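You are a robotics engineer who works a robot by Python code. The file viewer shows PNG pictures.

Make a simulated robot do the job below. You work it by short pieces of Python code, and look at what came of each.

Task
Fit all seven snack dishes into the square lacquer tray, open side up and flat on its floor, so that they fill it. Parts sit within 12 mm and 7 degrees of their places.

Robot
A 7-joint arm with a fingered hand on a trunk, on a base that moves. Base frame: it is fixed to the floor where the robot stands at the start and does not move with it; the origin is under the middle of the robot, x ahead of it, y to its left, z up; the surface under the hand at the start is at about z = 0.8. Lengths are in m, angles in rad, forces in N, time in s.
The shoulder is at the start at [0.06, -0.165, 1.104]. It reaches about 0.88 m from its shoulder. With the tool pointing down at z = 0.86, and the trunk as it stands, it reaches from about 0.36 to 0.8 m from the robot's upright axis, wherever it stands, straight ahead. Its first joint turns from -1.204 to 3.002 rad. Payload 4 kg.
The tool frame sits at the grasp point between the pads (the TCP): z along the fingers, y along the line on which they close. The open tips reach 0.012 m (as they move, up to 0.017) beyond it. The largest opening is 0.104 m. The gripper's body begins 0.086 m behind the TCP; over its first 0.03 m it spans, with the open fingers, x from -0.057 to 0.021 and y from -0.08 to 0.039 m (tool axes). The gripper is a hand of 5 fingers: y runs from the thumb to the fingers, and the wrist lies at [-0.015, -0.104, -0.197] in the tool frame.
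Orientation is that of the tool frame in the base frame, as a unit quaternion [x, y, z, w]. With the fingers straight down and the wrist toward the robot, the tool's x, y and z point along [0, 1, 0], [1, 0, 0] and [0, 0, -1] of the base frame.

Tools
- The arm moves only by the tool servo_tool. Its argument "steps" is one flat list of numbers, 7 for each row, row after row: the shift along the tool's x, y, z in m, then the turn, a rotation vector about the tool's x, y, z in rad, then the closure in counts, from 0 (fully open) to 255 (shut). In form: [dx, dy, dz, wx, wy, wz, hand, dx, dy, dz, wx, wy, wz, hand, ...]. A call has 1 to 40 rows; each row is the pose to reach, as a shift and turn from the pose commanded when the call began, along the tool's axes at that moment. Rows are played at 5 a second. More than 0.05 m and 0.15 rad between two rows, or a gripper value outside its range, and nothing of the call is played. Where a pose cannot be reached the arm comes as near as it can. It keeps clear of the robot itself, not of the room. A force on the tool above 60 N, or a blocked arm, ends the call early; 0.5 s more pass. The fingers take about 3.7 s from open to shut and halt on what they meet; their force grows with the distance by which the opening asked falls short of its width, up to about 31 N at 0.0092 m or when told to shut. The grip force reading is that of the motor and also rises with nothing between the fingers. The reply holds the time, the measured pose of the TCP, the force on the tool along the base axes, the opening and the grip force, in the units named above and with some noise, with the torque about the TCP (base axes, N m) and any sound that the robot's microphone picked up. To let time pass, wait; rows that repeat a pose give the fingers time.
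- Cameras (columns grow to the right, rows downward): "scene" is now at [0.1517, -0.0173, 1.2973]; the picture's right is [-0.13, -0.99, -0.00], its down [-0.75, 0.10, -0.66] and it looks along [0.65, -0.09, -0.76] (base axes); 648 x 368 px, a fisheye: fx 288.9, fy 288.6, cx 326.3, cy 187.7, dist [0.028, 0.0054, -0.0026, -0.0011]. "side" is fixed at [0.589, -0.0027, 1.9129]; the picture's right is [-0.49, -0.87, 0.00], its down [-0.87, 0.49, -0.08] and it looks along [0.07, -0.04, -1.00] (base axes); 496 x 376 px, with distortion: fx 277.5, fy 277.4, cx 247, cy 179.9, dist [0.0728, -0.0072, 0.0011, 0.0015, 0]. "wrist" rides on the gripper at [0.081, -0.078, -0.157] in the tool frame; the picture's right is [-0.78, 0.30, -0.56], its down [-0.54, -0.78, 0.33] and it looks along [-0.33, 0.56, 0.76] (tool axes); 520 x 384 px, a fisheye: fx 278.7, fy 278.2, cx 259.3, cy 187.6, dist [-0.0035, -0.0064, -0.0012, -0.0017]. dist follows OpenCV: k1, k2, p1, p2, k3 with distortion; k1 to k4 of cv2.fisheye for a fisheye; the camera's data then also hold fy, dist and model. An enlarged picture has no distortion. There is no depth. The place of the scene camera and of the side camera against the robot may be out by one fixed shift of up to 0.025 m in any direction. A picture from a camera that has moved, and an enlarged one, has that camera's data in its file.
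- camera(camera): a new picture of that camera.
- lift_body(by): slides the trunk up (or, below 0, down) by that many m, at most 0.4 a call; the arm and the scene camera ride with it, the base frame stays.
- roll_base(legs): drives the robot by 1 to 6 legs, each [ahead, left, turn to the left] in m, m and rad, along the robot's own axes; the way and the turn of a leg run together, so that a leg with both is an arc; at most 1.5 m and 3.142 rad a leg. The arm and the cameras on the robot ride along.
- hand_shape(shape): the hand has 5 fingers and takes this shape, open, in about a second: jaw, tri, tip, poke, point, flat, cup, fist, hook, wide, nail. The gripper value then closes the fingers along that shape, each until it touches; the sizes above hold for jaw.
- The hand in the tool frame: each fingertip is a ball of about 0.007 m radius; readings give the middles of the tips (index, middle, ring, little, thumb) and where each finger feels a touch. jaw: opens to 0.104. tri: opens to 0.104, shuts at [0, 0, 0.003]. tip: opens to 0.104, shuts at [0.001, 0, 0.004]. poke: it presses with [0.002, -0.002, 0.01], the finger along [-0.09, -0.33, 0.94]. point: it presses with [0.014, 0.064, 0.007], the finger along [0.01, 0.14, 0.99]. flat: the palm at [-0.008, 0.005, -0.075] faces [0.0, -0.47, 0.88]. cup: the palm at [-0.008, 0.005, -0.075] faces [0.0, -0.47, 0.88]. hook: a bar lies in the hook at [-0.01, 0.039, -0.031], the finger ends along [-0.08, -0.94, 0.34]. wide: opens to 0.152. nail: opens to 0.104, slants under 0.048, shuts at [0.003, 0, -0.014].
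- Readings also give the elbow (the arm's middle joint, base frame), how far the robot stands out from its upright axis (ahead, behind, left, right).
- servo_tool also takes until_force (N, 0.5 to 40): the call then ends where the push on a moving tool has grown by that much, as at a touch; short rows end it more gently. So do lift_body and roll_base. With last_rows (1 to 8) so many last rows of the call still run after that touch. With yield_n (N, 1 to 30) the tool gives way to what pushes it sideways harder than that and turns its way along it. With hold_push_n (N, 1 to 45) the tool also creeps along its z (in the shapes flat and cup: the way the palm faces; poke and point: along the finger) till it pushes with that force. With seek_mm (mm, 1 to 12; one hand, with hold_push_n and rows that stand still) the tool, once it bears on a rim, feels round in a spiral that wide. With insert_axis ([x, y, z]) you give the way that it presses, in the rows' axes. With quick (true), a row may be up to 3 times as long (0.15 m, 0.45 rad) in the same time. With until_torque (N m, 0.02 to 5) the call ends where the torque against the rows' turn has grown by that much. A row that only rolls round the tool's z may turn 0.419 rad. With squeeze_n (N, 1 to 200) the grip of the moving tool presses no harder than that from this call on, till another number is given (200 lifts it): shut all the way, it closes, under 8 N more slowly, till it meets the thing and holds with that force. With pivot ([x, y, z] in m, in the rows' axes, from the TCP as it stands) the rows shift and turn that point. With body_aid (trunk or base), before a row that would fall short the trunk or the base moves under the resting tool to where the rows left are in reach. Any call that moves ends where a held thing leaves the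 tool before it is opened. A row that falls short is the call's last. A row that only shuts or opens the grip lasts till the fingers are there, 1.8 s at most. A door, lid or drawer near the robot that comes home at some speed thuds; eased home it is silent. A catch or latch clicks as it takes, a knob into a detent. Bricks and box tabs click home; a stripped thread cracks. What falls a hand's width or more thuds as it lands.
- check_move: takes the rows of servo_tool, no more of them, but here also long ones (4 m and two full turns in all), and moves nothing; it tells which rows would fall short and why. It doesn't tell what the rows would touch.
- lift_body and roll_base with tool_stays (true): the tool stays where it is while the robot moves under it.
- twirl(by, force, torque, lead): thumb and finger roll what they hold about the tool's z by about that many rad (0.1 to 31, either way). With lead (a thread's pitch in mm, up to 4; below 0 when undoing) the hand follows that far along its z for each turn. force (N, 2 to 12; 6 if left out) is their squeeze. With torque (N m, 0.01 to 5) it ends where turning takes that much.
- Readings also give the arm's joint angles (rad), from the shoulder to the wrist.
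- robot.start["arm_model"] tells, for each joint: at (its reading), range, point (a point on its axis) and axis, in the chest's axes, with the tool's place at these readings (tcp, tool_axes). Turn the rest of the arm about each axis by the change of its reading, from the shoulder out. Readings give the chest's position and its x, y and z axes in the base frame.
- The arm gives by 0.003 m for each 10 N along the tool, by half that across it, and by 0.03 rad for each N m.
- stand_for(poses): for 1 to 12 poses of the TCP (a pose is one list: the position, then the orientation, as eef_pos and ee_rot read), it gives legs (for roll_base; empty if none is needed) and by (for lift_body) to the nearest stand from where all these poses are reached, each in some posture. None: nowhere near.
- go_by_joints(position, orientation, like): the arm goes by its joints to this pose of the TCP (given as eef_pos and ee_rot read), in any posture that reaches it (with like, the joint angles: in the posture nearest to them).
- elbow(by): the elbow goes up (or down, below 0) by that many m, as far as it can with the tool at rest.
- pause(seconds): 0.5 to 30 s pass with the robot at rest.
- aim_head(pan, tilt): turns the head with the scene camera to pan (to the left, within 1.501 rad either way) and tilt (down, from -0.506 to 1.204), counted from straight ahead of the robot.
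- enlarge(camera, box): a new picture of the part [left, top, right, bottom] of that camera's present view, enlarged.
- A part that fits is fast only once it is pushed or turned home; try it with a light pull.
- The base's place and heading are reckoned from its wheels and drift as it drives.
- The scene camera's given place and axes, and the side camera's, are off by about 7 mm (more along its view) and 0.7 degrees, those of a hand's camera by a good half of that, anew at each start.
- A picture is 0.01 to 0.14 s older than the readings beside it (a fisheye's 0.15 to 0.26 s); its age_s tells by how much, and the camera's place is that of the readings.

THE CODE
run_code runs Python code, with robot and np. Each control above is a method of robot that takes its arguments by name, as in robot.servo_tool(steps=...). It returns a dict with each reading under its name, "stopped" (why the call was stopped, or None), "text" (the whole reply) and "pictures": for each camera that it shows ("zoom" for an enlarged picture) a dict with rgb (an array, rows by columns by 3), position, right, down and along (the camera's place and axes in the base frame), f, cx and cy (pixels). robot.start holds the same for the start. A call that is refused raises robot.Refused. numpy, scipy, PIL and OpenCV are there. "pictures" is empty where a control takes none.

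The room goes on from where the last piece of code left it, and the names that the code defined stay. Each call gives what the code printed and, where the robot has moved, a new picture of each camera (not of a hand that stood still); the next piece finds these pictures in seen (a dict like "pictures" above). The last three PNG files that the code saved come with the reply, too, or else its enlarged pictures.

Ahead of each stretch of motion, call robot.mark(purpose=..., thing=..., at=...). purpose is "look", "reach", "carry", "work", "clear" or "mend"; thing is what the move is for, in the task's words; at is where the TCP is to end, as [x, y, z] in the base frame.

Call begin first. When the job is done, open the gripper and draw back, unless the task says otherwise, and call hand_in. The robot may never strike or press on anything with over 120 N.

Request:
begin()

```text
The code runs in /workdir/runs/start0.
time_s: 0.0
eef_pos: [0.4798, -0.2054, 1.0303]
ee_rot: [0.708, 0.707, 0.0, 0.0]
contact_force: [-0.2, -0.6, -0.4]
wrist_torque: [-0.01, -0.02, 0.0]
gripper_width: 0.1036
grasp_force: 0.1
shape: jaw
fingertips: [[0.0055, 0.0576, 0.0028], [-0.0112, 0.0595, 0.0029], [-0.0272, 0.0587, 0.0005], [-0.0433, 0.0578, -0.0188], [0.0006, -0.0588, 0.0016]]
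joint angles: [1.251, 1.045, -0.737, 2.178, 1.182, -1.763, 0.901]
elbow: [0.2364, -0.45, 1.06]
trunk travel left (down, up): [-0.599, 0.311]
robot x, y, heading: [0.0004, -0.0023, 0.004]
stands out: [0.557, 0.24, 0.24, 0.534]
chest position: [0.0025, -0.0045, 1.1041]
chest axes: [[1.0, 0.0, -0.0021], [0.0, 1.0, 0.0031], [0.0021, -0.0031, 1.0]]
head pan, tilt: [-0.134, 0.853]
at 0 s; pictures: scene, wrist, side
```

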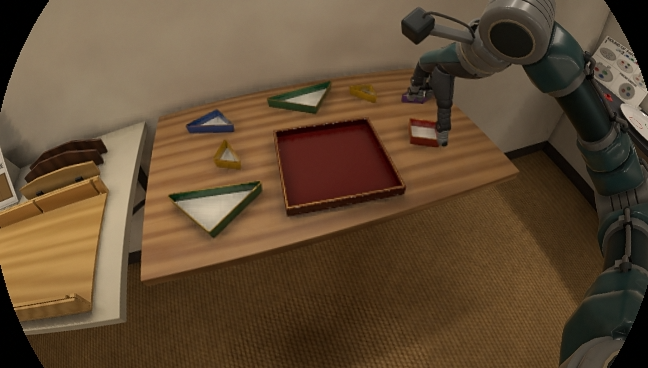

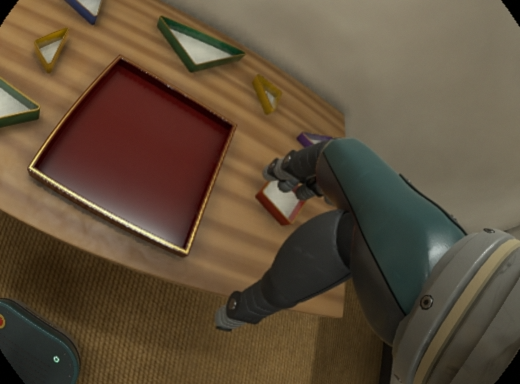

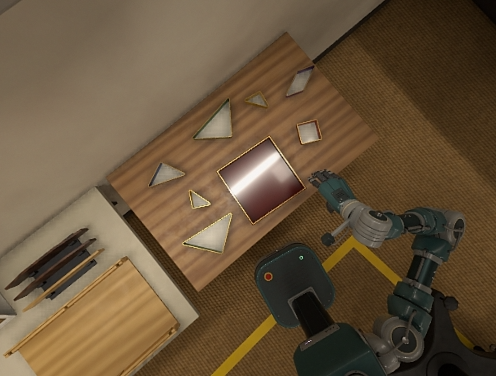

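```python
import json, os
from PIL import Image
s=robot.start
print(s.keys())
print(s['arm_model'])
for k,v in s['pictures'].items():
    print(k,{kk:(vv if kk!='rgb' else vv.shape) for kk,vv in v.items()})
r=robot.enlarge(camera='side',box=[130,40,350,270])
print(r['text'])
z=r['pictures']['zoom']
print({kk:(vv if kk!='rgb' else vv.shape) for kk,vv in z.items()})
Image.fromarray(z['rgb']).save('a.png')
r=robot.enlarge(camera='scene',box=[150,60,470,260])
z2=r['pictures']['zoom']
print({kk:(vv if kk!='rgb' else vv.shape) for kk,vv in z2.items()})
Image.fromarray(z2['rgb']).save('b.png')
```

```text
dict_keys(['stopped', 'text', 'time_s', 'eef_pos', 'ee_rot', 'contact_force', 'wrist_torque', 'gripper_width', 'grasp_force', 'shape', 'fingertips', 'joint angles', 'elbow', 'trunk travel left (down, up)', 'robot x, y, heading', 'stands out', 'chest position', 'chest axes', 'head pan, tilt', 'pictures', 'arm_model'])
{'at': [1.2521, 1.04458, -0.7367, 2.17747, 1.18159, -1.76313, 0.90094], 'range': [[-1.15192, 2.96706], [-0.40143, 2.56563], [-2.56563, 2.56563], [0.03491, 2.51327], [-2.86234, 2.86234], [-2.00713, 2.00713], [-3.00197, 3.00197]], 'point': [[0.0577, -0.0916, 0.0003], [0.0577, -0.1616, 0.0005], [0.1064, -0.2498, -0.0151], [0.2356, -0.449, -0.0413], [0.2904, -0.3803, 0.015], [0.3711, -0.2123, 0.1274], [0.4043, -0.2126, 0.0835]], 'axis': [[0.0, -1.0, 0.0031], [-0.3114, -0.0029, -0.9503], [0.4772, -0.8652, -0.1537], [-0.3994, -0.3694, 0.8391], [0.3709, 0.7719, 0.5164], [0.624, -0.619, 0.4769], [0.6041, -0.0049, -0.7969]], 'slides': [False, False, False, False, False, False, False], 'tcp': [0.4761, -0.1985, -0.0696], 'tool_axes': [[0.001, 1.0, -0.0054], [1.0, -0.001, 0.0029], [0.0029, -0.0054, -1.0]]}
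scene {'position': array([ 0.1517, -0.0173,  1.2973]), 'right': array([-0.1332, -0.9911, -0.0028]), 'down': array([-0.7482,  0.1024, -0.6556]), 'along': array([ 0.65  , -0.0852, -0.7551]), 'f': 288.9, 'cx': 326.3, 'cy': 187.7, 'fy': 288.6, 'dist': array([ 0.028 ,  0.0054, -0.0026, -0.0011]), 'model': 'fisheye', 'age_s': 0.209, 'rgb': (368, 648, 3)}
wrist {'position': array([ 0.4024, -0.124 ,  1.1887]), 'right': array([ 0.2949, -0.7767,  0.5567]), 'down': array([-0.7787, -0.533 , -0.3311]), 'along': array([ 0.5538, -0.3358, -0.7619]), 'f': 278.7, 'cx': 259.3, 'cy': 187.6, 'fy': 278.2, 'dist': array([-0.0035, -0.0064, -0.0012, -0.0017]), 'model': 'fisheye', 'age_s': 0.239, 'rgb': (384, 520, 3)}
side {'position': array([ 0.589 , -0.0027,  1.9129]), 'right': array([-0.4872, -0.8733,  0.    ]), 'down': array([-0.8707,  0.4858, -0.0763]), 'along': array([ 0.0666, -0.0372, -0.9971]), 'f': 277.5, 'cx': 247.0, 'cy': 179.9, 'fy': 277.4, 'dist': array([ 0.0728, -0.0072,  0.0011,  0.0015,  0.    ]), 'model': 'radial', 'age_s': 0.095, 'rgb': (376, 496, 3)}
1.65 times; it has an f, cx and cy of its own
{'position': array([ 0.589 , -0.0027,  1.9129]), 'right': array([-0.4872, -0.8733,  0.    ]), 'down': array([-0.8707,  0.4858, -0.0763]), 'along': array([ 0.0666, -0.0372, -0.9971]), 'f': 458.5, 'cx': 259.3, 'cy': 227.5, 'age_s': 0.095, 'rgb': (375, 496, 3)}
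{'position': array([ 0.1517, -0.0173,  1.2973]), 'right': array([-0.1332, -0.9911, -0.0028]), 'down': array([-0.7482,  0.1024, -0.6556]), 'along': array([ 0.65  , -0.0852, -0.7551]), 'f': 491.7, 'cx': 364.5, 'cy': 384.8, 'age_s': 0.209, 'rgb': (648, 648, 3)}
at 0 s; pictures: a.png, b.png
```

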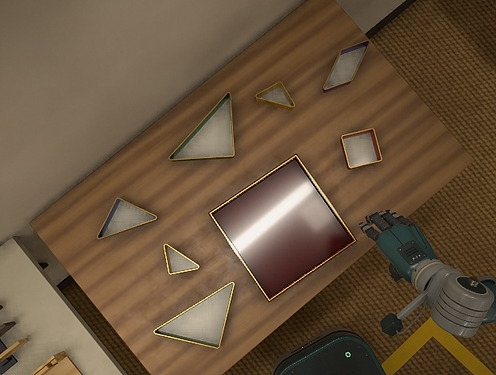

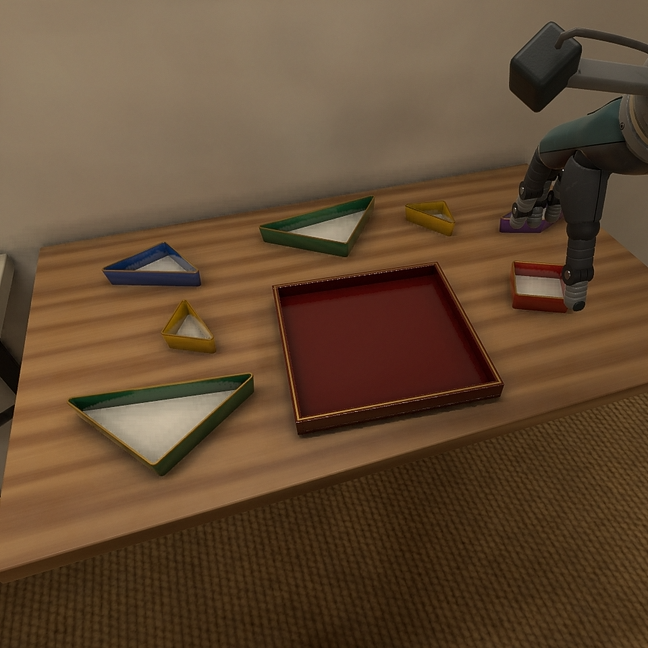

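```python
import cv2, pickle
def zoom(cam,c,w,h=None):
    h=h or w
    r=robot.enlarge(camera=cam,box=[int(c[0]-w/2),int(c[1]-h/2),int(c[0]+w/2),int(c[1]+h/2)])
    return r['pictures']['zoom']
Z={}
sc={'tray':((261,180),124,94),'L1':((208,232),82,62),'L2':((215,120),82,62),'M':((167,175),82,62),'S1':((200,199),82,62),'S2':((257,100),82,62),'Q':((309,131),82,62),'P':((300,81),82,62)}
for k,(c,w,h) in sc.items():
    Z['side',k]=zoom('side',c,w,h)
    print(k,Z['side',k]['rgb'].shape,Z['side',k]['f'])
ims=[Z['side',k]['rgb'] for k in sc]
H=min(i.shape[0] for i in ims); 
ims=[i[:H] for i in ims]
Image.fromarray(np.vstack([np.hstack(ims[0:2]),np.hstack(ims[2:4])])).save('a.png')
Image.fromarray(np.vstack([np.hstack(ims[4:6]),np.hstack(ims[6:8])])).save('b.png')
```

```text
tray (375, 496, 3) 1109.8
L1 (375, 496, 3) 1686.2
L2 (375, 496, 3) 1684.5
M (375, 496, 3) 1682.2
S1 (375, 496, 3) 1682.2
S2 (375, 496, 3) 1684.5
Q (375, 496, 3) 1686.6
P (375, 496, 3) 1699.8
at 0 s; pictures: a.png, b.png
```

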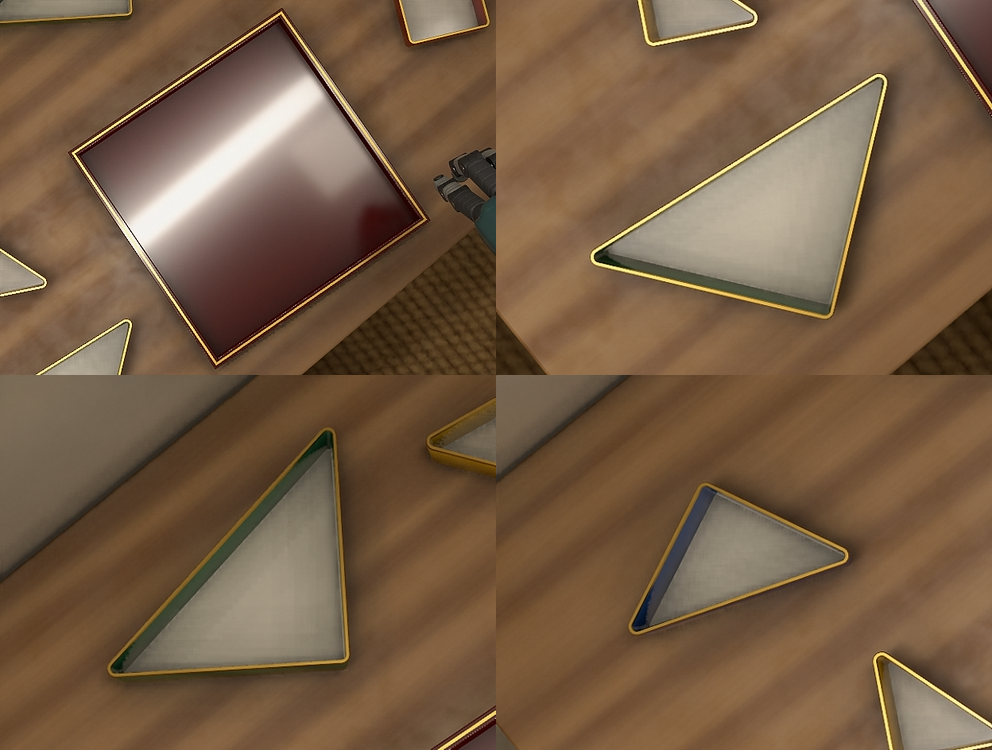

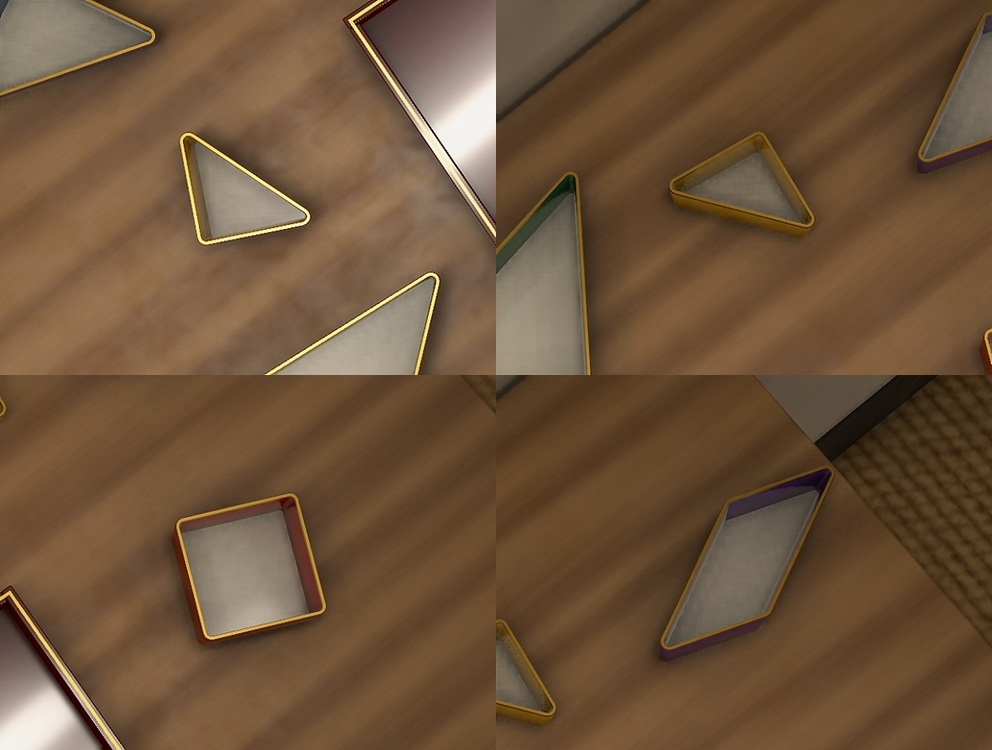

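```python
sc2={'tray':((338,165),150),'L1':((215,205),110),'L2':((300,97),110),'M':((211,122),110),'S1':((228,155),110),'S2':((364,92),110),'Q':((424,125),110)}
for k,(c,w) in sc2.items():
    Z['scene',k]=zoom('scene',c,w)
    print(k,Z['scene',k]['rgb'].shape,{kk:vv for kk,vv in Z['scene',k].items() if kk!='rgb'})
ims=[Z['scene',k]['rgb'] for k in sc2]
Image.fromarray(np.vstack([np.hstack(ims[0:2]),np.hstack(ims[2:4])])).save('a.png')
Image.fromarray(np.hstack(ims[4:7])).save('b.png')
sc3={'tray':((135,155),240),'far':((220,70),170),'Q':((290,180),120),'S1':((60,60),120)}
for k,(c,w) in sc3.items():
    Z['wrist',k]=zoom('wrist',c,w)
    print(k,Z['wrist',k]['rgb'].shape,{kk:vv for kk,vv in Z['wrist',k].items() if kk!='rgb'})
ims=[Z['wrist',k]['rgb'] for k in sc3]
Image.fromarray(np.vstack([np.hstack(ims[0:2]),np.hstack(ims[2:4])])).save('c.png')
```

```text
tray (648, 648, 3) {'position': array([ 0.1517, -0.0173,  1.2973]), 'right': array([-0.1332, -0.9911, -0.0028]), 'down': array([-0.7482,  0.1024, -0.6556]), 'along': array([ 0.65  , -0.0852, -0.7551]), 'f': 1176.3, 'cx': 271.1, 'cy': 425.6, 'age_s': 0.209}
L1 (648, 648, 3) {'position': array([ 0.1517, -0.0173,  1.2973]), 'right': array([-0.1332, -0.9911, -0.0028]), 'down': array([-0.7482,  0.1024, -0.6556]), 'along': array([ 0.65  , -0.0852, -0.7551]), 'f': 1415.0, 'cx': 927.3, 'cy': 225.6, 'age_s': 0.209}
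L2 (648, 648, 3) {'position': array([ 0.1517, -0.0173,  1.2973]), 'right': array([-0.1332, -0.9911, -0.0028]), 'down': array([-0.7482,  0.1024, -0.6556]), 'along': array([ 0.65  , -0.0852, -0.7551]), 'f': 1478.5, 'cx': 475.8, 'cy': 832.1, 'age_s': 0.209}
M (648, 648, 3) {'position': array([ 0.1517, -0.0173,  1.2973]), 'right': array([-0.1332, -0.9911, -0.0028]), 'down': array([-0.7482,  0.1024, -0.6556]), 'along': array([ 0.65  , -0.0852, -0.7551]), 'f': 1317.3, 'cx': 926.8, 'cy': 677.5, 'age_s': 0.209}
S1 (648, 648, 3) {'position': array([ 0.1517, -0.0173,  1.2973]), 'right': array([-0.1332, -0.9911, -0.0028]), 'down': array([-0.7482,  0.1024, -0.6556]), 'along': array([ 0.65  , -0.0852, -0.7551]), 'f': 1443.2, 'cx': 865.8, 'cy': 510.5, 'age_s': 0.209}
S2 (648, 648, 3) {'position': array([ 0.1517, -0.0173,  1.2973]), 'right': array([-0.1332, -0.9911, -0.0028]), 'down': array([-0.7482,  0.1024, -0.6556]), 'along': array([ 0.65  , -0.0852, -0.7551]), 'f': 1444.6, 'cx': 108.9, 'cy': 853.1, 'age_s': 0.209}
Q (648, 648, 3) {'position': array([ 0.1517, -0.0173,  1.2973]), 'right': array([-0.1332, -0.9911, -0.0028]), 'down': array([-0.7482,  0.1024, -0.6556]), 'along': array([ 0.65  , -0.0852, -0.7551]), 'f': 1394.6, 'cx': -207.7, 'cy': 672.5, 'age_s': 0.209}
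tray (520, 520, 3) {'position': array([ 0.4024, -0.124 ,  1.1887]), 'right': array([ 0.2949, -0.7767,  0.5567]), 'down': array([-0.7787, -0.533 , -0.3311]), 'along': array([ 0.5538, -0.3358, -0.7619]), 'f': 355.0, 'cx': 525.3, 'cy': 342.1, 'age_s': 0.239}
Traceback (most recent call last):
  File "code3", line 11, in <module>
    Z['wrist',k]=zoom('wrist',c,w)
                 ~~~~^^^^^^^^^^^^^
  File "code2", line 5, in zoom
    r=robot.enlarge(camera=cam,box=[int(c[0]-w/2),int(c[1]-h/2),int(c[0]+w/2),int(c[1]+h/2)])
Refused: -15 is not a number from 0 to 384
at 0 s; pictures: a.png, b.png
```

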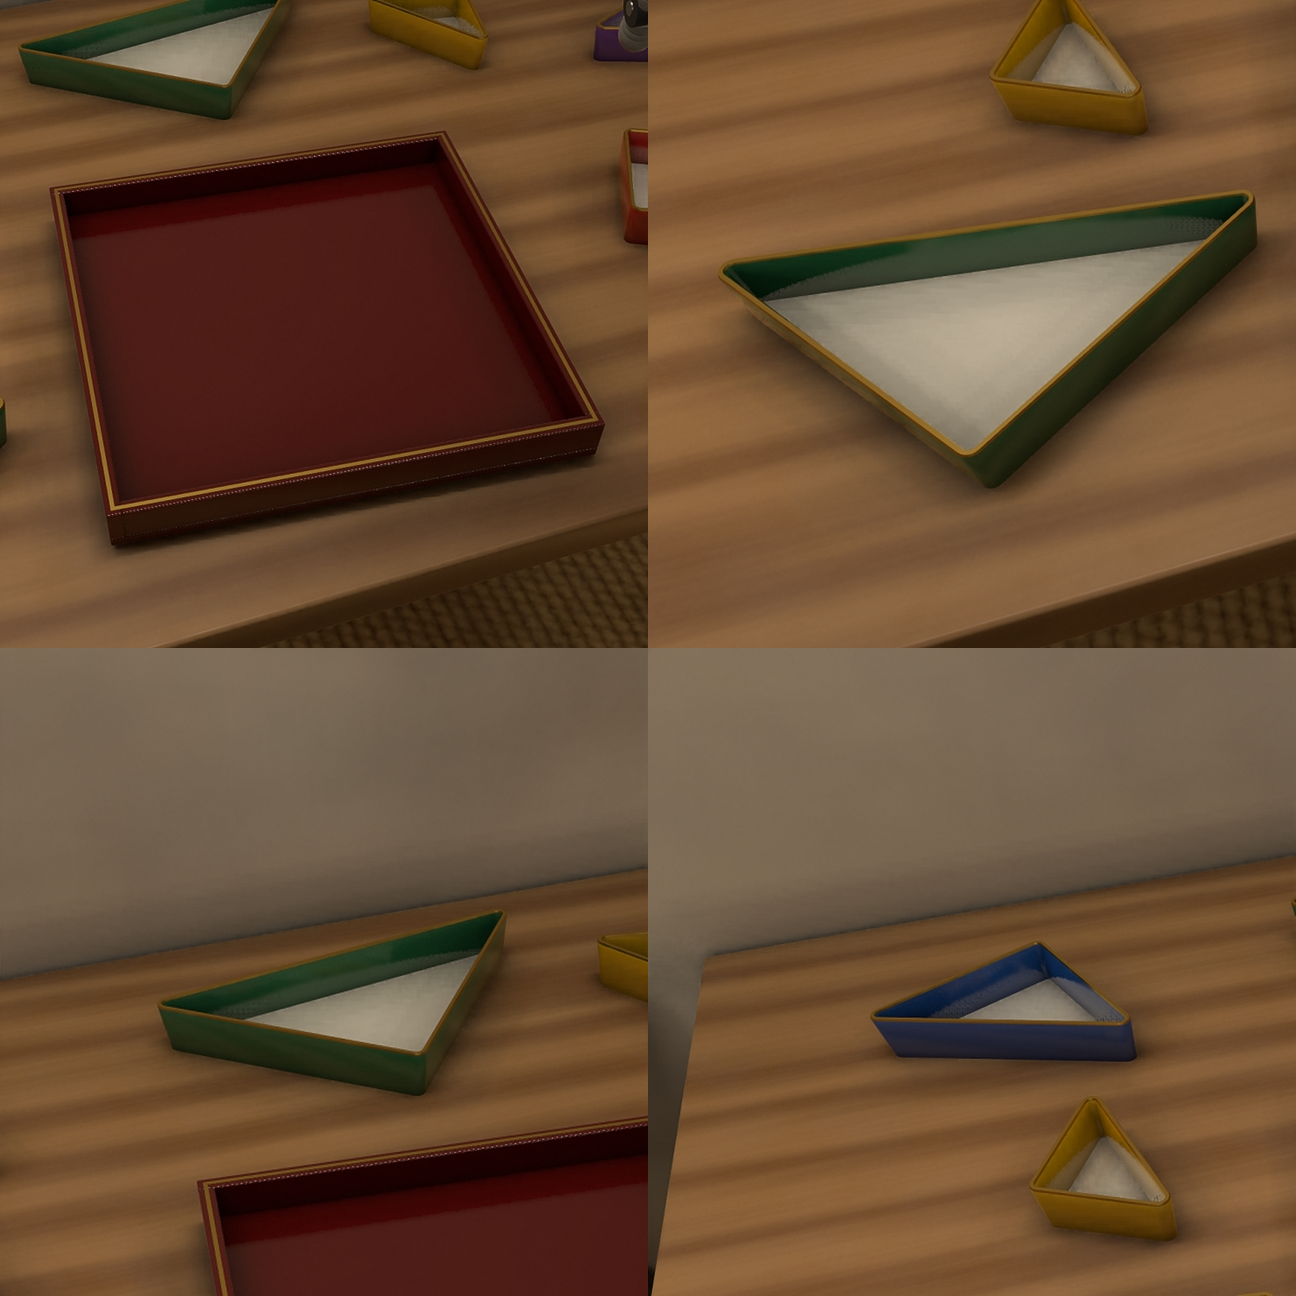

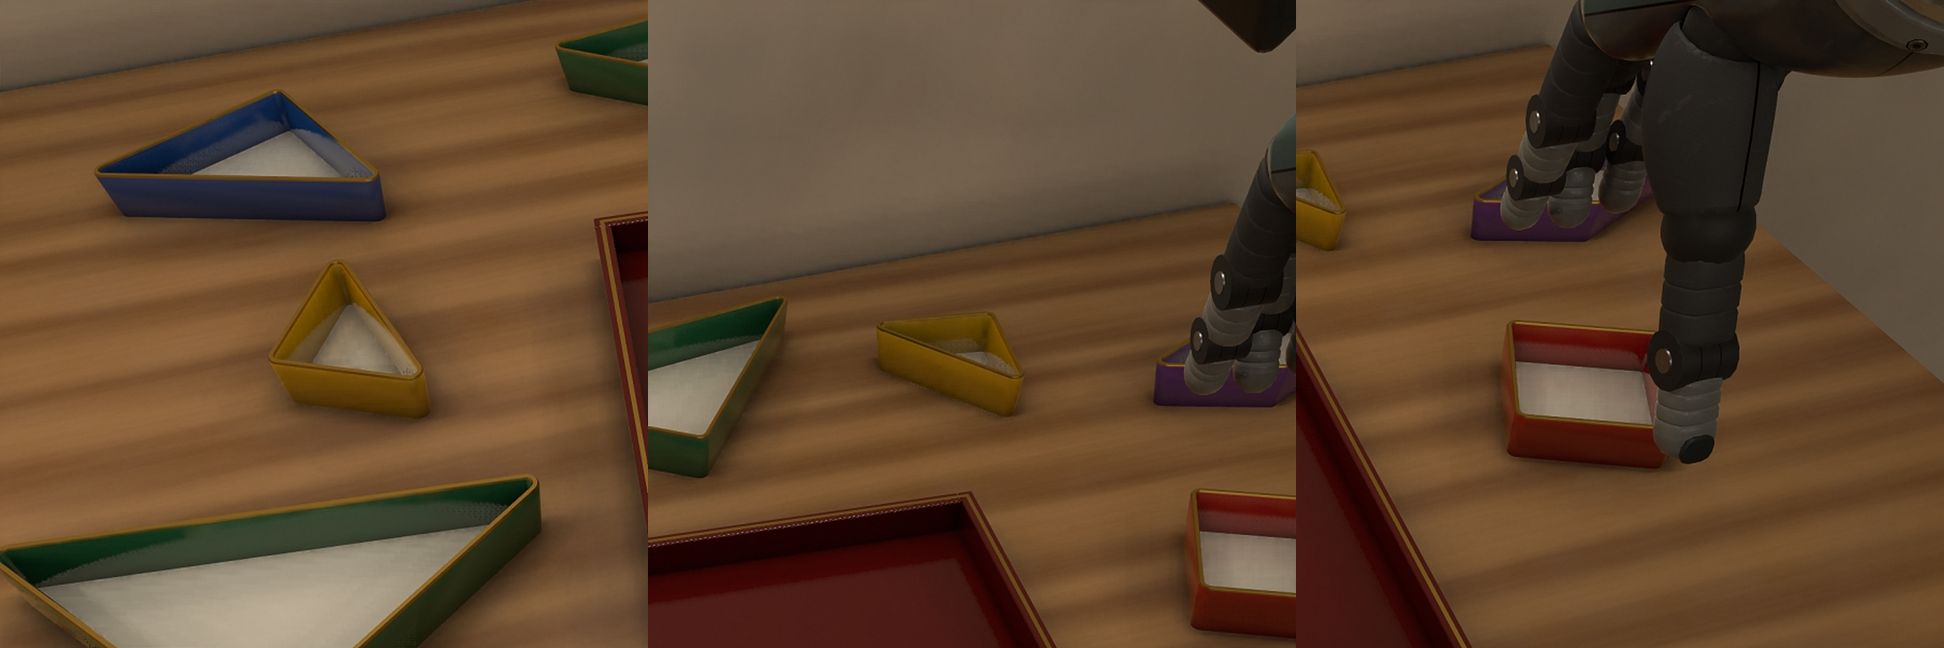

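```python
sc3={'tray':((135,155),240),'far':((220,75),150),'Q':((290,180),120),'S1':((60,60),120)}
for k,(c,w) in sc3.items():
    Z['wrist',k]=zoom('wrist',c,w)
    print(k,Z['wrist',k]['rgb'].shape,{kk:vv for kk,vv in Z['wrist',k].items() if kk in('f','cx','cy')})
ims=[Z['wrist',k]['rgb'] for k in sc3]
Image.fromarray(np.vstack([np.hstack(ims[0:2]),np.hstack(ims[2:4])])).save('c.png')
```

```text
tray (520, 520, 3) {'f': 355.0, 'cx': 525.3, 'cy': 342.1}
far (520, 520, 3) {'f': 711.1, 'cx': 392.9, 'cy': 617.1}
Q (520, 520, 3) {'f': 1142.3, 'cx': 124.4, 'cy': 293.7}
S1 (520, 520, 3) {'f': 277.7, 'cx': 595.4, 'cy': 595.4}
at 0 s; pictures: c.png
```

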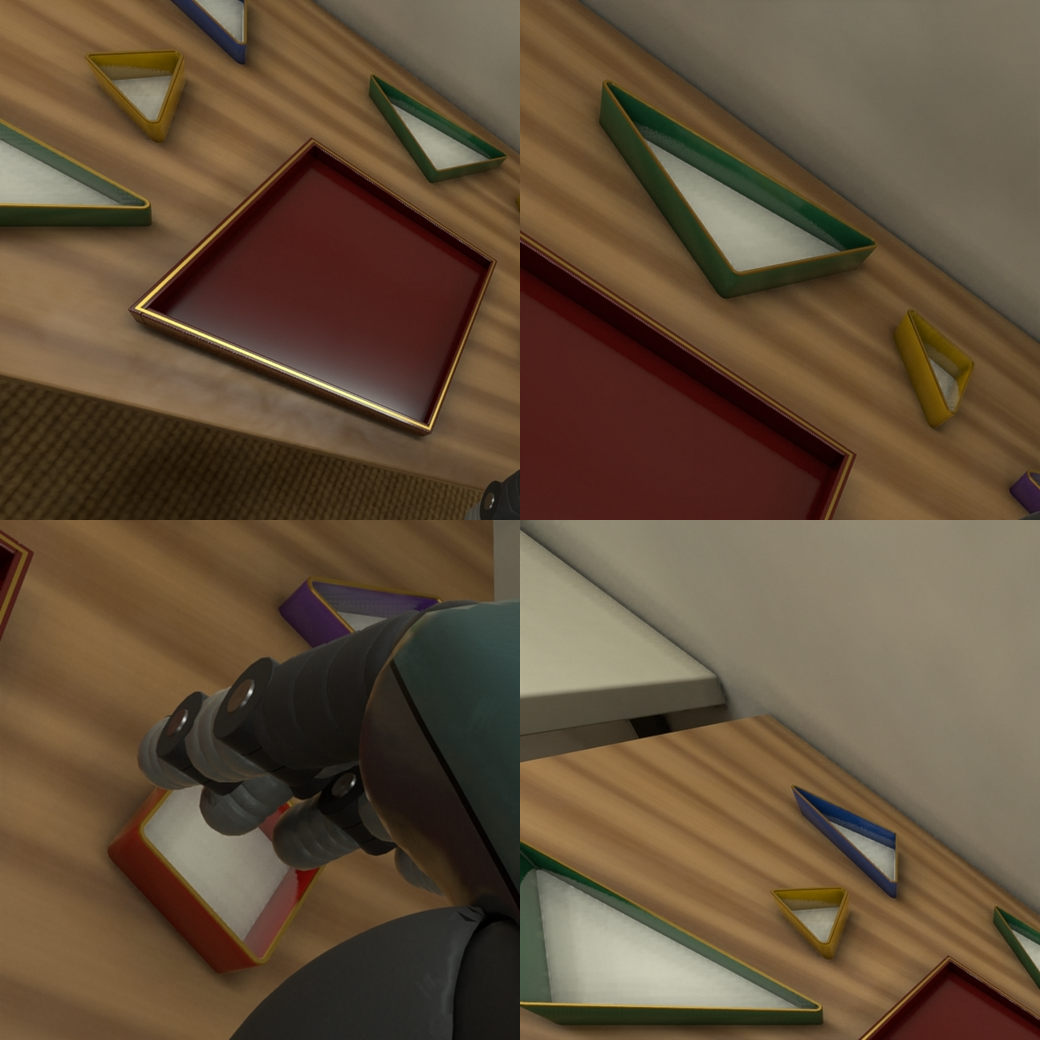

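```python
from scipy.spatial.transform import Rotation as Rot
from scipy.optimize import least_squares
np.set_printoptions(precision=4,suppress=True,linewidth=160)
def camR(p):
    R=np.array([p['right'],p['down'],p['along']],float).T
    u,_,vt=np.linalg.svd(R); return u@vt
def ray(p,uv,corr=None):
    R=camR(p); o=np.array(p['position'],float)
    if corr is not None:
        o=o+R@corr[:3]; R=R@Rot.from_rotvec(corr[3:6]).as_matrix()
    uv=np.atleast_2d(np.array(uv,float))
    d=np.c_[(uv[:,0]-p['cx'])/p['f'],(uv[:,1]-p['cy'])/p['f'],np.ones(len(uv))]@R.T
    return o,d/np.linalg.norm(d,axis=1,keepdims=True)
def onz(p,uv,z,corr=None):
    o,d=ray(p,uv,corr); t=(z-o[2])/d[:,2]; return o+d*t[:,None]
def proj(p,X,corr=None):
    R=camR(p); o=np.array(p['position'],float)
    if corr is not None:
        o=o+R@corr[:3]; R=R@Rot.from_rotvec(corr[3:6]).as_matrix()
    c=(np.atleast_2d(X)-o)@R
    return np.c_[c[:,0]/c[:,2]*p['f']+p['cx'],c[:,1]/c[:,2]*p['f']+p['cy']]
def tri(obs):
    A=np.zeros((3,3));b=np.zeros(3);rs=[]
    for ob in obs:
        o,d=ray(*ob);d=d[0];M=np.eye(3)-np.outer(d,d);A+=M;b+=M@o;rs.append((o,M))
    X=np.linalg.solve(A,b); return X,[round(float(np.linalg.norm(M@(X-o))),4) for o,M in rs]
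T={'side':[(75,153),(282,14),(425,219),(217,364)],'scene':[(57,190),(442,134),(596,420),(115,507)],'wrist':[(313,141),(493,263),(428,430),(138,307)]}
for cams in (['side','scene'],['side','wrist'],['scene','wrist'],['side','scene','wrist']):
    print(cams)
    P=[]
    for i in range(4):
        X,e=tri([(Z[c,'tray'],T[c][i]) for c in cams]);P.append(X);print('  ',X,e)
    P=np.array(P);print('  sides',np.linalg.norm(P-np.roll(P,1,0),axis=1))
for c in T:
    P=onz(Z[c,'tray'],T[c],0.83);print(c,P[:,:2].ravel(),np.linalg.norm(P-np.roll(P,1,0),axis=1))
```

```text
['side', 'scene']
   [0.7444 0.0385 0.8489] [0.0021, 0.0021]
   [ 0.7642 -0.2042  0.8522] [0.0041, 0.0041]
   [ 0.5231 -0.228   0.8448] [0.0052, 0.0052]
   [0.5015 0.0163 0.8427] [0.0033, 0.0033]
  sides [0.244  0.2434 0.2424 0.2453]
['side', 'wrist']
   [0.746  0.0484 0.8123] [0.0074, 0.0074]
   [ 0.7739 -0.2059  0.7976] [0.0043, 0.0043]
   [ 0.5205 -0.2353  0.7676] [0.0035, 0.0035]
   [0.4932 0.025  0.8231] [0.0082, 0.0082]
  sides [0.254  0.2562 0.2569 0.2676]
['scene', 'wrist']
   [0.6843 0.0268 0.886 ] [0.0081, 0.0081]
   [ 0.6361 -0.1707  0.944 ] [0.0023, 0.0023]
   [ 0.4833 -0.2044  0.8944] [0.0054, 0.0054]
   [0.4758 0.0098 0.8747] [0.0014, 0.0014]
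  sides [0.2095 0.2114 0.1641 0.2153]
['side', 'scene', 'wrist']
   [0.7394 0.0413 0.8391] [0.0063, 0.0119, 0.0169]
   [ 0.7615 -0.203   0.8367] [0.0059, 0.0158, 0.0196]
   [ 0.5144 -0.2225  0.8443] [0.0102, 0.0108, 0.0171]
   [0.4932 0.0176 0.8476] [0.0087, 0.0062, 0.012]
  sides [0.2475 0.2452 0.2481 0.241 ]
side [ 0.7471  0.0413  0.7686 -0.2042  0.5237 -0.2261  0.5003  0.0199] [0.2477 0.2464 0.2458 0.247 ]
scene [ 0.7695  0.0387  0.7948 -0.2179  0.5346 -0.2404  0.5114  0.0139] [0.2593 0.2578 0.2612 0.2554]
wrist [ 0.726   0.0462  0.7425 -0.1951  0.5033 -0.2158  0.4854  0.0274] [0.2414 0.2419 0.2401 0.2438]
at 0 s; pictures: none, as the robot has not moved
```

```python
def rect(p,cx,cy,z,half,res,corr=None):
    n=int(2*half/res)
    a=(np.arange(n)-n/2+0.5)*res
    X=cx-a[:,None]+0*a[None,:];Y=cy-a[None,:]+0*a[:,None]
    uv=proj(p,np.c_[X.ravel(),Y.ravel(),np.full(n*n,z)],corr).reshape(n,n,2).astype(np.float32)
    return cv2.remap(p['rgb'],uv[...,0],uv[...,1],cv2.INTER_CUBIC)
C={'L1':[(595-496,257),(884-496,76),(830-496,316)],'L2':[(332,428-375),(110,672-375),(348,661-375)],'M':[(631-496,632-375),(848-496,556-375),(705-496,484-375)],
'S1':[(184,134),(309,218),(203,243)],'S2':[(671-496,188),(813-496,224),(760-496,133)],'Q':[(177,521-375),(296,494-375),(325,611-375),(205,639-375)],'P':[(662-496,648-375),(727-496,500-375),(833-496,467-375),(770-496,614-375)]}
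for k in C:
    P=onz(Z['side',k],C[k],0.83);print(k,P[:,:2].ravel(),np.linalg.norm(P-np.roll(P,-1,0),axis=1))
ims=[]
for k in ['L1','Q','S1','P']:
    P=onz(Z['side',k],C[k],0.83).mean(0)
    ims.append(rect(Z['side',k],P[0],P[1],0.83,0.125,0.0004))
Image.fromarray(np.vstack([np.hstack(ims[0:2]),np.hstack(ims[2:4])])).save('a.png')
ims=[]
for c in [(218,171),(269,137),(304,188),(253,224)]:
    p=zoom('side',c,42,32);ims.append(p['rgb']);print(p['f'])
Image.fromarray(np.vstack([np.hstack(ims[0:2]),np.hstack(ims[2:4])])).save('b.png')
ims=[]
for c in [(278,134),(365,122),(400,188),(290,208)]:
    p=zoom('scene',c,40);ims.append(p['rgb']);print(p['f']);Z['scene',c]=p
Image.fromarray(np.vstack([np.hstack(ims[0:2]),np.hstack(ims[2:4])])).save('c.png')
```

```text
L1 [0.5671 0.2883 0.5777 0.0735 0.4624 0.176 ] [0.2151 0.1543 0.1535]
L2 [ 0.9831 -0.1402  0.9106  0.0651  0.8414 -0.074 ] [0.2177 0.1554 0.1564]
M [0.8252 0.3035 0.8004 0.1581 0.887  0.217 ] [0.1475 0.1047 0.1063]
S1 [0.7355 0.1716 0.649  0.1271 0.668  0.194 ] [0.0973 0.0696 0.0711]
S2 [ 0.9429 -0.1906  0.8762 -0.2604  0.9468 -0.2601] [0.0966 0.0706 0.0696]
Q [ 0.7582 -0.3234  0.7359 -0.4004  0.6595 -0.3777  0.6816 -0.3002] [0.0802 0.0796 0.0806 0.08  ]
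P [ 0.8791 -0.343   0.9451 -0.4301  0.9305 -0.5024  0.8645 -0.4162] [0.1093 0.0737 0.1086 0.0746]
3253.3
3261.7
3261.7
3269.9
2417.3
2417.3
2417.3
2417.3
at 0 s; pictures: a.png, b.png, c.png
```

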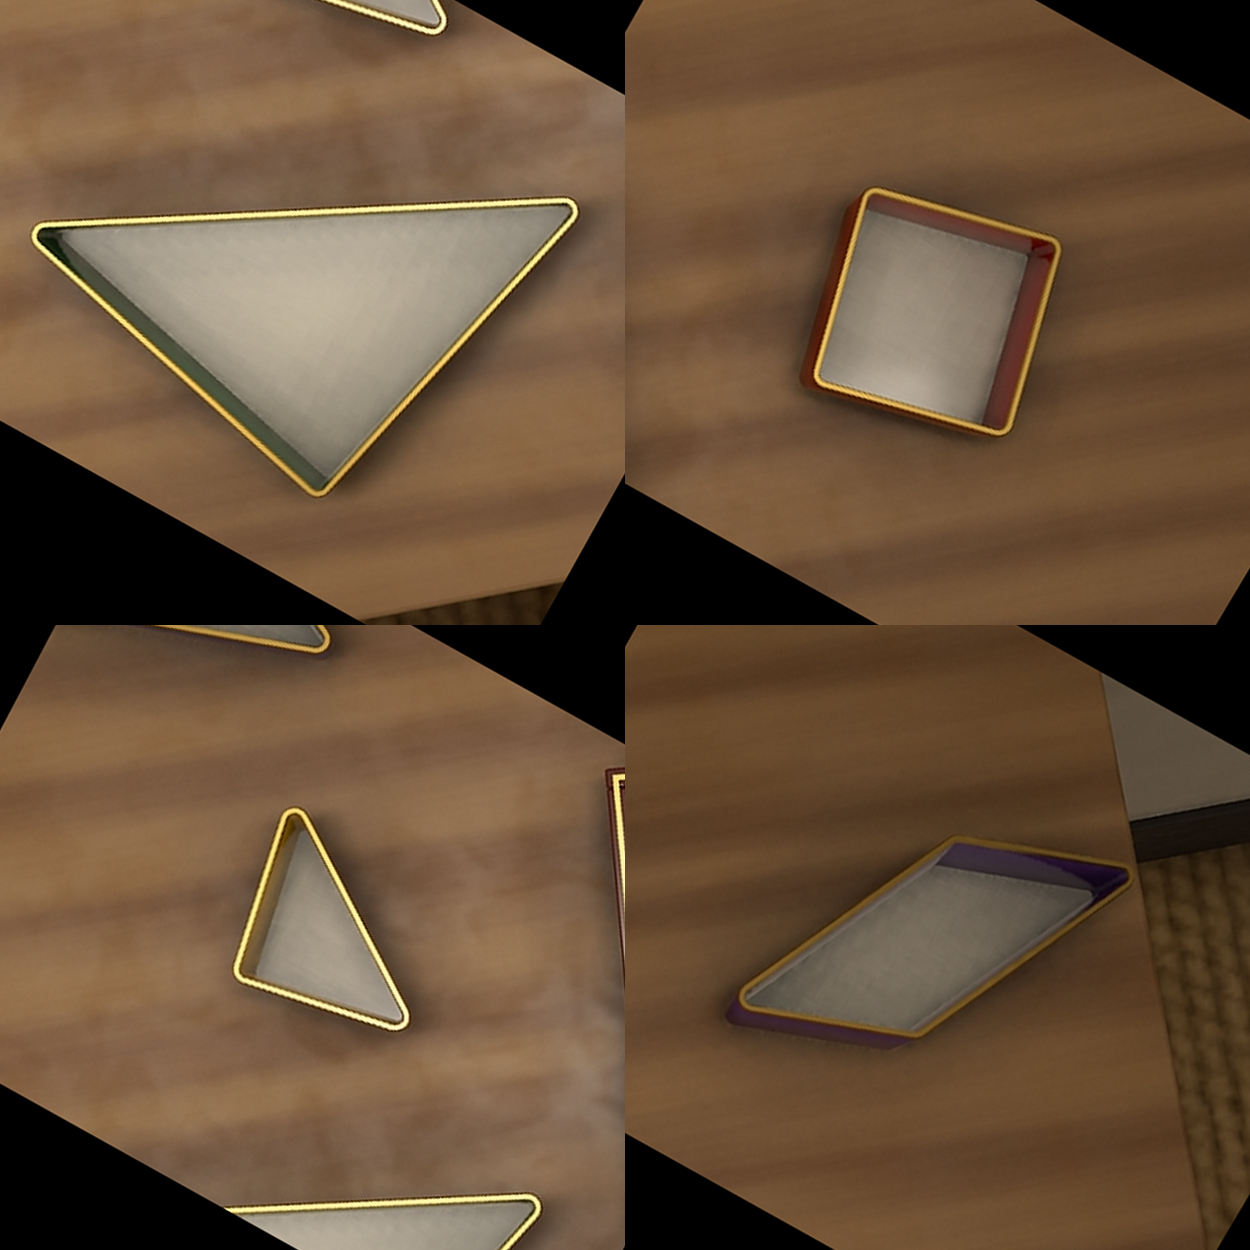

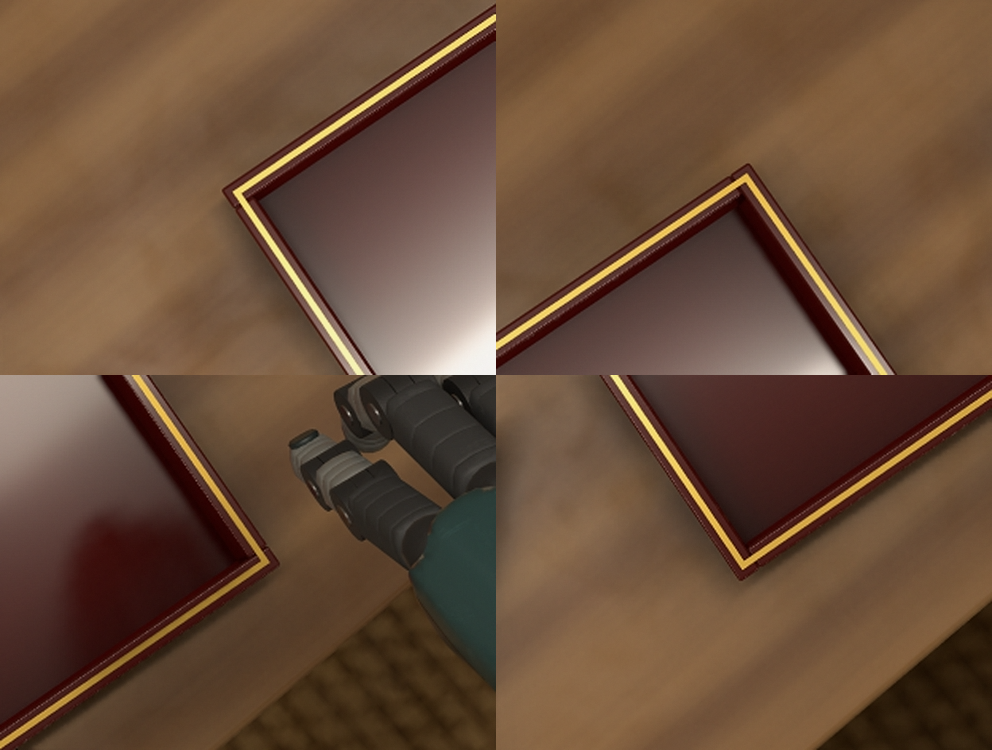

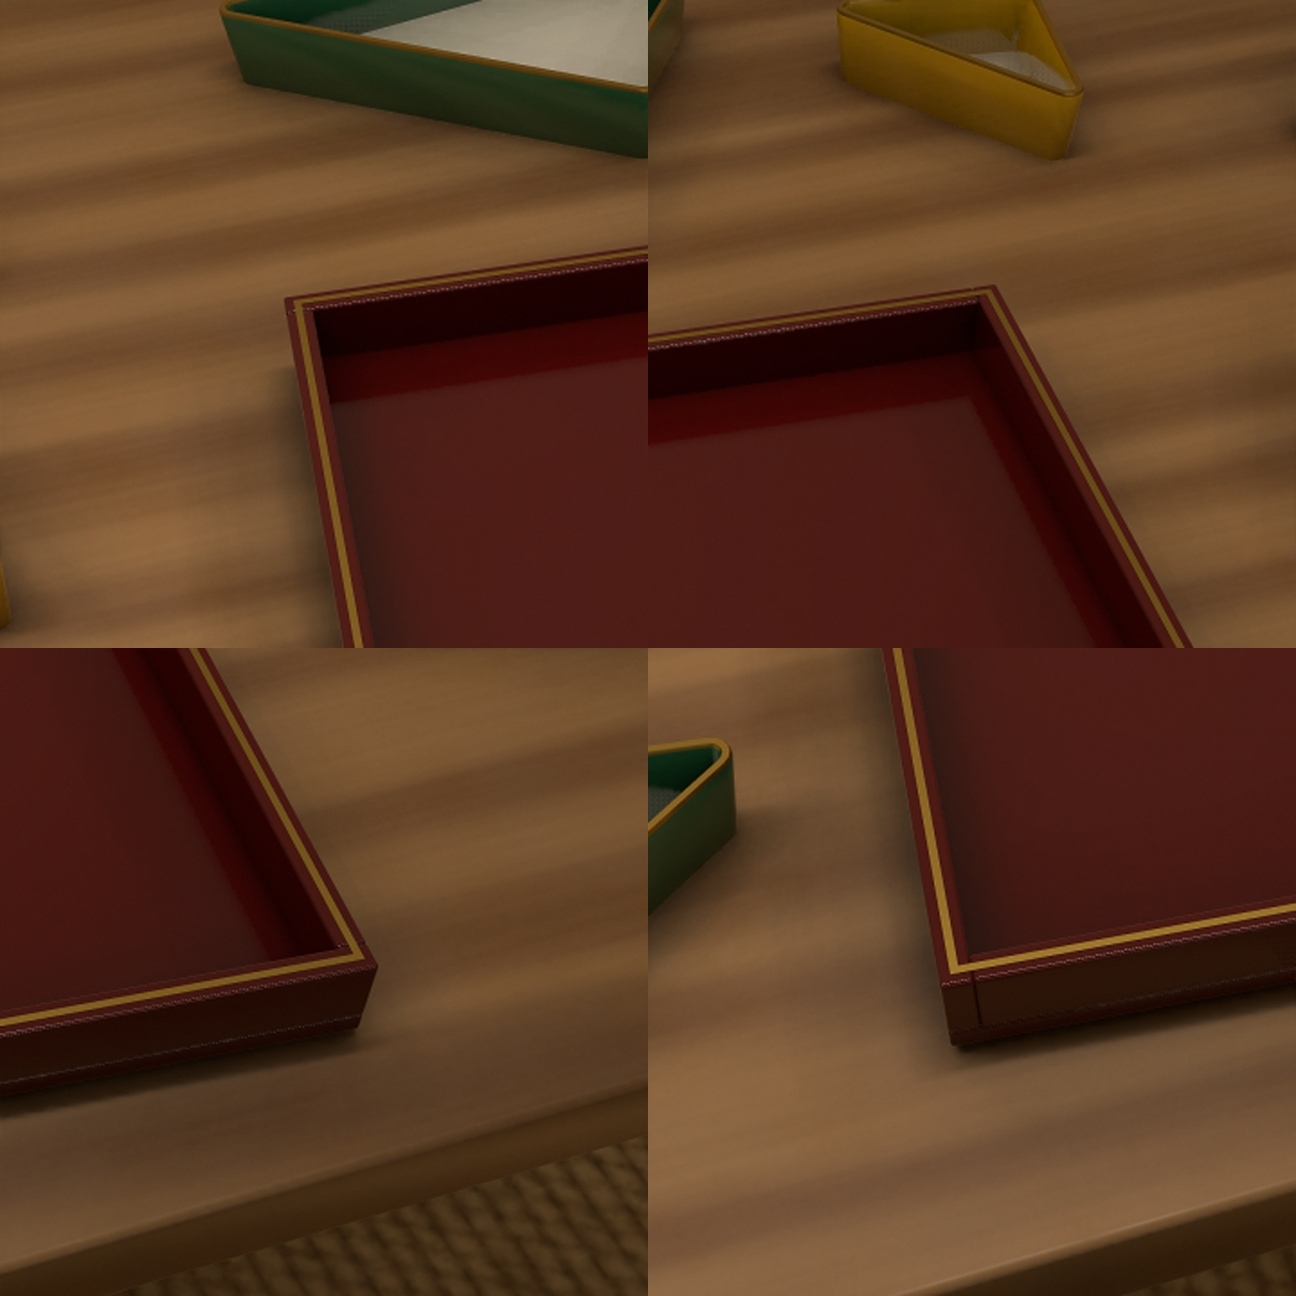

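```python
from scipy.ndimage import map_coordinates, gaussian_filter1d
def goldf(rgb):
    a=rgb.astype(float); return np.minimum(a[...,0],a[...,1])-a[...,2]
def ridge(p,a,b,rng=6,nseg=6,t0=0.12,t1=0.88,w=None,feat=None,minc=8):
    F=goldf(p['rgb']) if feat is None else feat(p['rgb'])
    a=np.array(a,float);b=np.array(b,float);L=np.linalg.norm(b-a);t=(b-a)/L;n=np.array([-t[1],t[0]])
    w=w or 4
    out=[]
    ss=np.arange(-rng-2*w,rng+2*w+.01,0.25)
    for i in range(nseg):
        ts=np.linspace(t0+(t1-t0)*i/nseg,t0+(t1-t0)*(i+1)/nseg,12)
        pts=a+ts[:,None,None]*(b-a)+ss[None,:,None]*n
        if pts[...,0].min()<0 or pts[...,1].min()<0 or pts[...,0].max()>F.shape[1]-1 or pts[...,1].max()>F.shape[0]-1: continue
        pr=map_coordinates(F,[pts[...,1],pts[...,0]],order=1).mean(0)
        g=gaussian_filter1d(pr,2,order=1)*4
        k=max(2,int(round(w*2)))
        up=np.roll(g,k);dn=-np.roll(g,-k)
        sco=np.sqrt(np.clip(up,0,None)*np.clip(dn,0,None))
        sco[np.abs(ss)>rng]=0
        j=sco.argmax()
        if sco[j]<minc/3: continue
        # refine each flank
        h=max(2,k//2+1)
        j1=j-k-h+np.argmax(g[j-k-h:j-k+h+1]);j2=j+k-h+np.argmin(g[j+k-h:j+k+h+1])
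        s0=(ss[j1]+ss[j2])/2
        out.append((*(a+ts.mean()*(b-a)+s0*n),ss[j2]-ss[j1],sco[j]))
    return np.array(out).reshape(-1,4)
def fitline(P):
    c=P.mean(0);u,s,vt=np.linalg.svd(P-c);return c,vt[0],np.abs((P-c)@vt[1]).max()
def inter(l1,l2):
    t=np.linalg.solve(np.c_[l1[1],-l2[1]],l2[0]-l1[0]);return l1[0]+t[0]*l1[1]
C['tray']=T['side']
bright=lambda rgb: rgb.astype(float)[...,:2].mean(-1)
V={}
for k in C:
    p=Z['side',k];c=np.array(C[k],float);ls=[];ws=[]
    for i in range(len(c)):
        r=ridge(p,c[i],c[(i+1)%len(c)],rng=7,w=4 if k!='tray' else 3,feat=bright if k[0]=='S' else None)
        X=onz(p,r[:,:2],0.83 if k!='tray' else 0.825)[:,:2];ls.append(fitline(X));ws.append(np.median(r[:,2])*1.085/p['f'])
    v=np.array([inter(ls[i-1],ls[i]) for i in range(len(c))]);V[k]=v
    print(k,'len',np.linalg.norm(v-np.roll(v,-1,0),axis=1),'res',np.array([l[2] for l in ls]),'w',np.array(ws))
```

```text
L1 len [0.2289 0.1615 0.162 ] res [0.0001 0.0001 0.0001] w [0.0026 0.0024 0.0026]
L2 len [0.2286 0.1615 0.1618] res [0.0001 0.0001 0.    ] w [0.0031 0.0023 0.0024]
M len [0.1594 0.1126 0.1127] res [0.0001 0.     0.    ] w [0.0024 0.0024 0.0028]
S1 len [0.1098 0.0776 0.0777] res [0.     0.0001 0.0001] w [0.0019 0.002  0.0019]
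S2 len [0.1095 0.0775 0.0775] res [0.0001 0.0001 0.0001] w [0.0016 0.0017 0.0016]
Q len [0.08   0.0803 0.08   0.0803] res [0.     0.     0.0001 0.    ] w [0.0024 0.0026 0.0023 0.0023]
P len [0.1137 0.0788 0.1143 0.0783] res [0.     0.0001 0.     0.    ] w [0.0026 0.0026 0.0025 0.0024]
tray len [0.2492 0.2491 0.2489 0.2493] res [0.0001 0.0001 0.     0.0001] w [0.0027 0.0027 0.0026 0.0029]
at 0 s; pictures: none, as the robot has not moved
```

```python
s2=np.sqrt(2)
def area(v): return 0.5*np.sum(v[:,0]*np.roll(v[:,1],-1)-v[:,1]*np.roll(v[:,0],-1))
for k in V: print(k,area(V[k]),V[k].ravel())
# unit shapes (tangram side 1), CCW, centred at the centroid
def cen(v): v=np.array(v,float); return v-v.mean(0)
def rt(h): return cen([(-h/2,0),(h/2,0),(0,h/2)])
U={'L1':rt(1),'L2':rt(1),'M':rt(1/s2),'S1':rt(.5),'S2':rt(.5),'Q':cen([(0,0),(1,0),(1,1),(0,1)])/(2*s2),'tray':cen([(0,0),(1,0),(1,1),(0,1)])}
Pa=cen([(0,0),(2,0),(3,1),(1,1)])/4; Pb=cen([(1,0),(3,0),(2,1),(0,1)])/4
def inset(v,g):
    e=np.roll(v,-1,0)-v;e/=np.linalg.norm(e,axis=1,keepdims=True);n=np.c_[-e[:,1],e[:,0]];m=np.roll(n,1,0)
    return v+g*(n+m)/(1+(n*m).sum(1))[:,None]
def R2(t): return np.array([[np.cos(t),-np.sin(t)],[np.sin(t),np.cos(t)]])
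def match(u,v):
    if area(v)<0:v=v[::-1]
    best=None
    for i in range(len(v)):
        w=np.roll(v,i,0);a=u-u.mean(0);b=w-w.mean(0)
        t=np.arctan2((a[:,0]*b[:,1]-a[:,1]*b[:,0]).sum(),(a*b).sum());e=np.abs(a@R2(t).T-b).max()
        if best is None or e<best[0]-1e-4:best=(e,np.r_[w.mean(0)-R2(t)@u.mean(0),t])
    return best
print('Pa',match(inset(Pa*.2382,.00195),V['P']),'Pb',match(inset(Pb*.2382,.00195),V['P']))
U['P']=Pa if match(inset(Pa*.2382,.00195),V['P'])[0]<0.003 else Pb
pose={}
for k in U:
    e,pose[k]=match(inset(U[k]*.2382,.00195) if k!='tray' else U[k]*.2491,V[k]);print(k,round(e,4),pose[k][:2],np.degrees(pose[k][2]))
pose['tray'][2]=(pose['tray'][2]+np.pi/4)%(np.pi/2)-np.pi/4
p=robot.enlarge(camera='side',box=[40,10,440,313])['pictures']['zoom'];Z['side','all']=p
Image.fromarray(cv2.resize(p['rgb'],None,fx=2,fy=2,interpolation=cv2.INTER_CUBIC)).save('a.png')
```

```text
L1 -0.013081016155891467 [0.5701 0.2969 0.581  0.0682 0.4614 0.1768]
L2 0.013069235414078728 [ 0.9879 -0.1436  0.9116  0.0719  0.8419 -0.0738]
M 0.006340446268400038 [0.8244 0.3098 0.7972 0.1528 0.8892 0.2177]
S1 -0.003013937866607766 [0.7424 0.1724 0.6448 0.122  0.6684 0.196 ]
S2 0.0030040606631785843 [ 0.947  -0.184   0.8709 -0.2626  0.9484 -0.2615]
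Q -0.006421255019821284 [ 0.7586 -0.3226  0.7368 -0.3996  0.6596 -0.3779  0.6812 -0.301 ]
P -0.006325552908699822 [ 0.8782 -0.3374  0.9445 -0.4297  0.932  -0.5075  0.8654 -0.4147]
tray -0.062074099881377943 [ 0.7491  0.0433  0.7716 -0.2049  0.5235 -0.2272  0.5008  0.0206]
Pa (np.float64(0.031756515024029694), array([ 0.905 , -0.4223, -1.7329])) Pb (np.float64(0.00037547335825231006), array([ 0.905 , -0.4223, -0.9476]))
L1 0.0002 [0.5379 0.1806] 92.75183204286303
L2 0.0002 [ 0.9141 -0.0484] 109.48419492302592
M 0.0002 [0.8365 0.2268] -99.83269885123846
S1 0.0001 [0.6854 0.1631] 27.276761116394223
S2 0.0001 [ 0.9218 -0.2358] -134.0925796628397
Q 0.0002 [ 0.7091 -0.3503] -105.70771970899625
tray 0.0001 [ 0.6363 -0.0921] -84.8099900919168
P 0.0004 [ 0.905  -0.4223] -54.29556246407994
at 0 s; pictures: a.png
```

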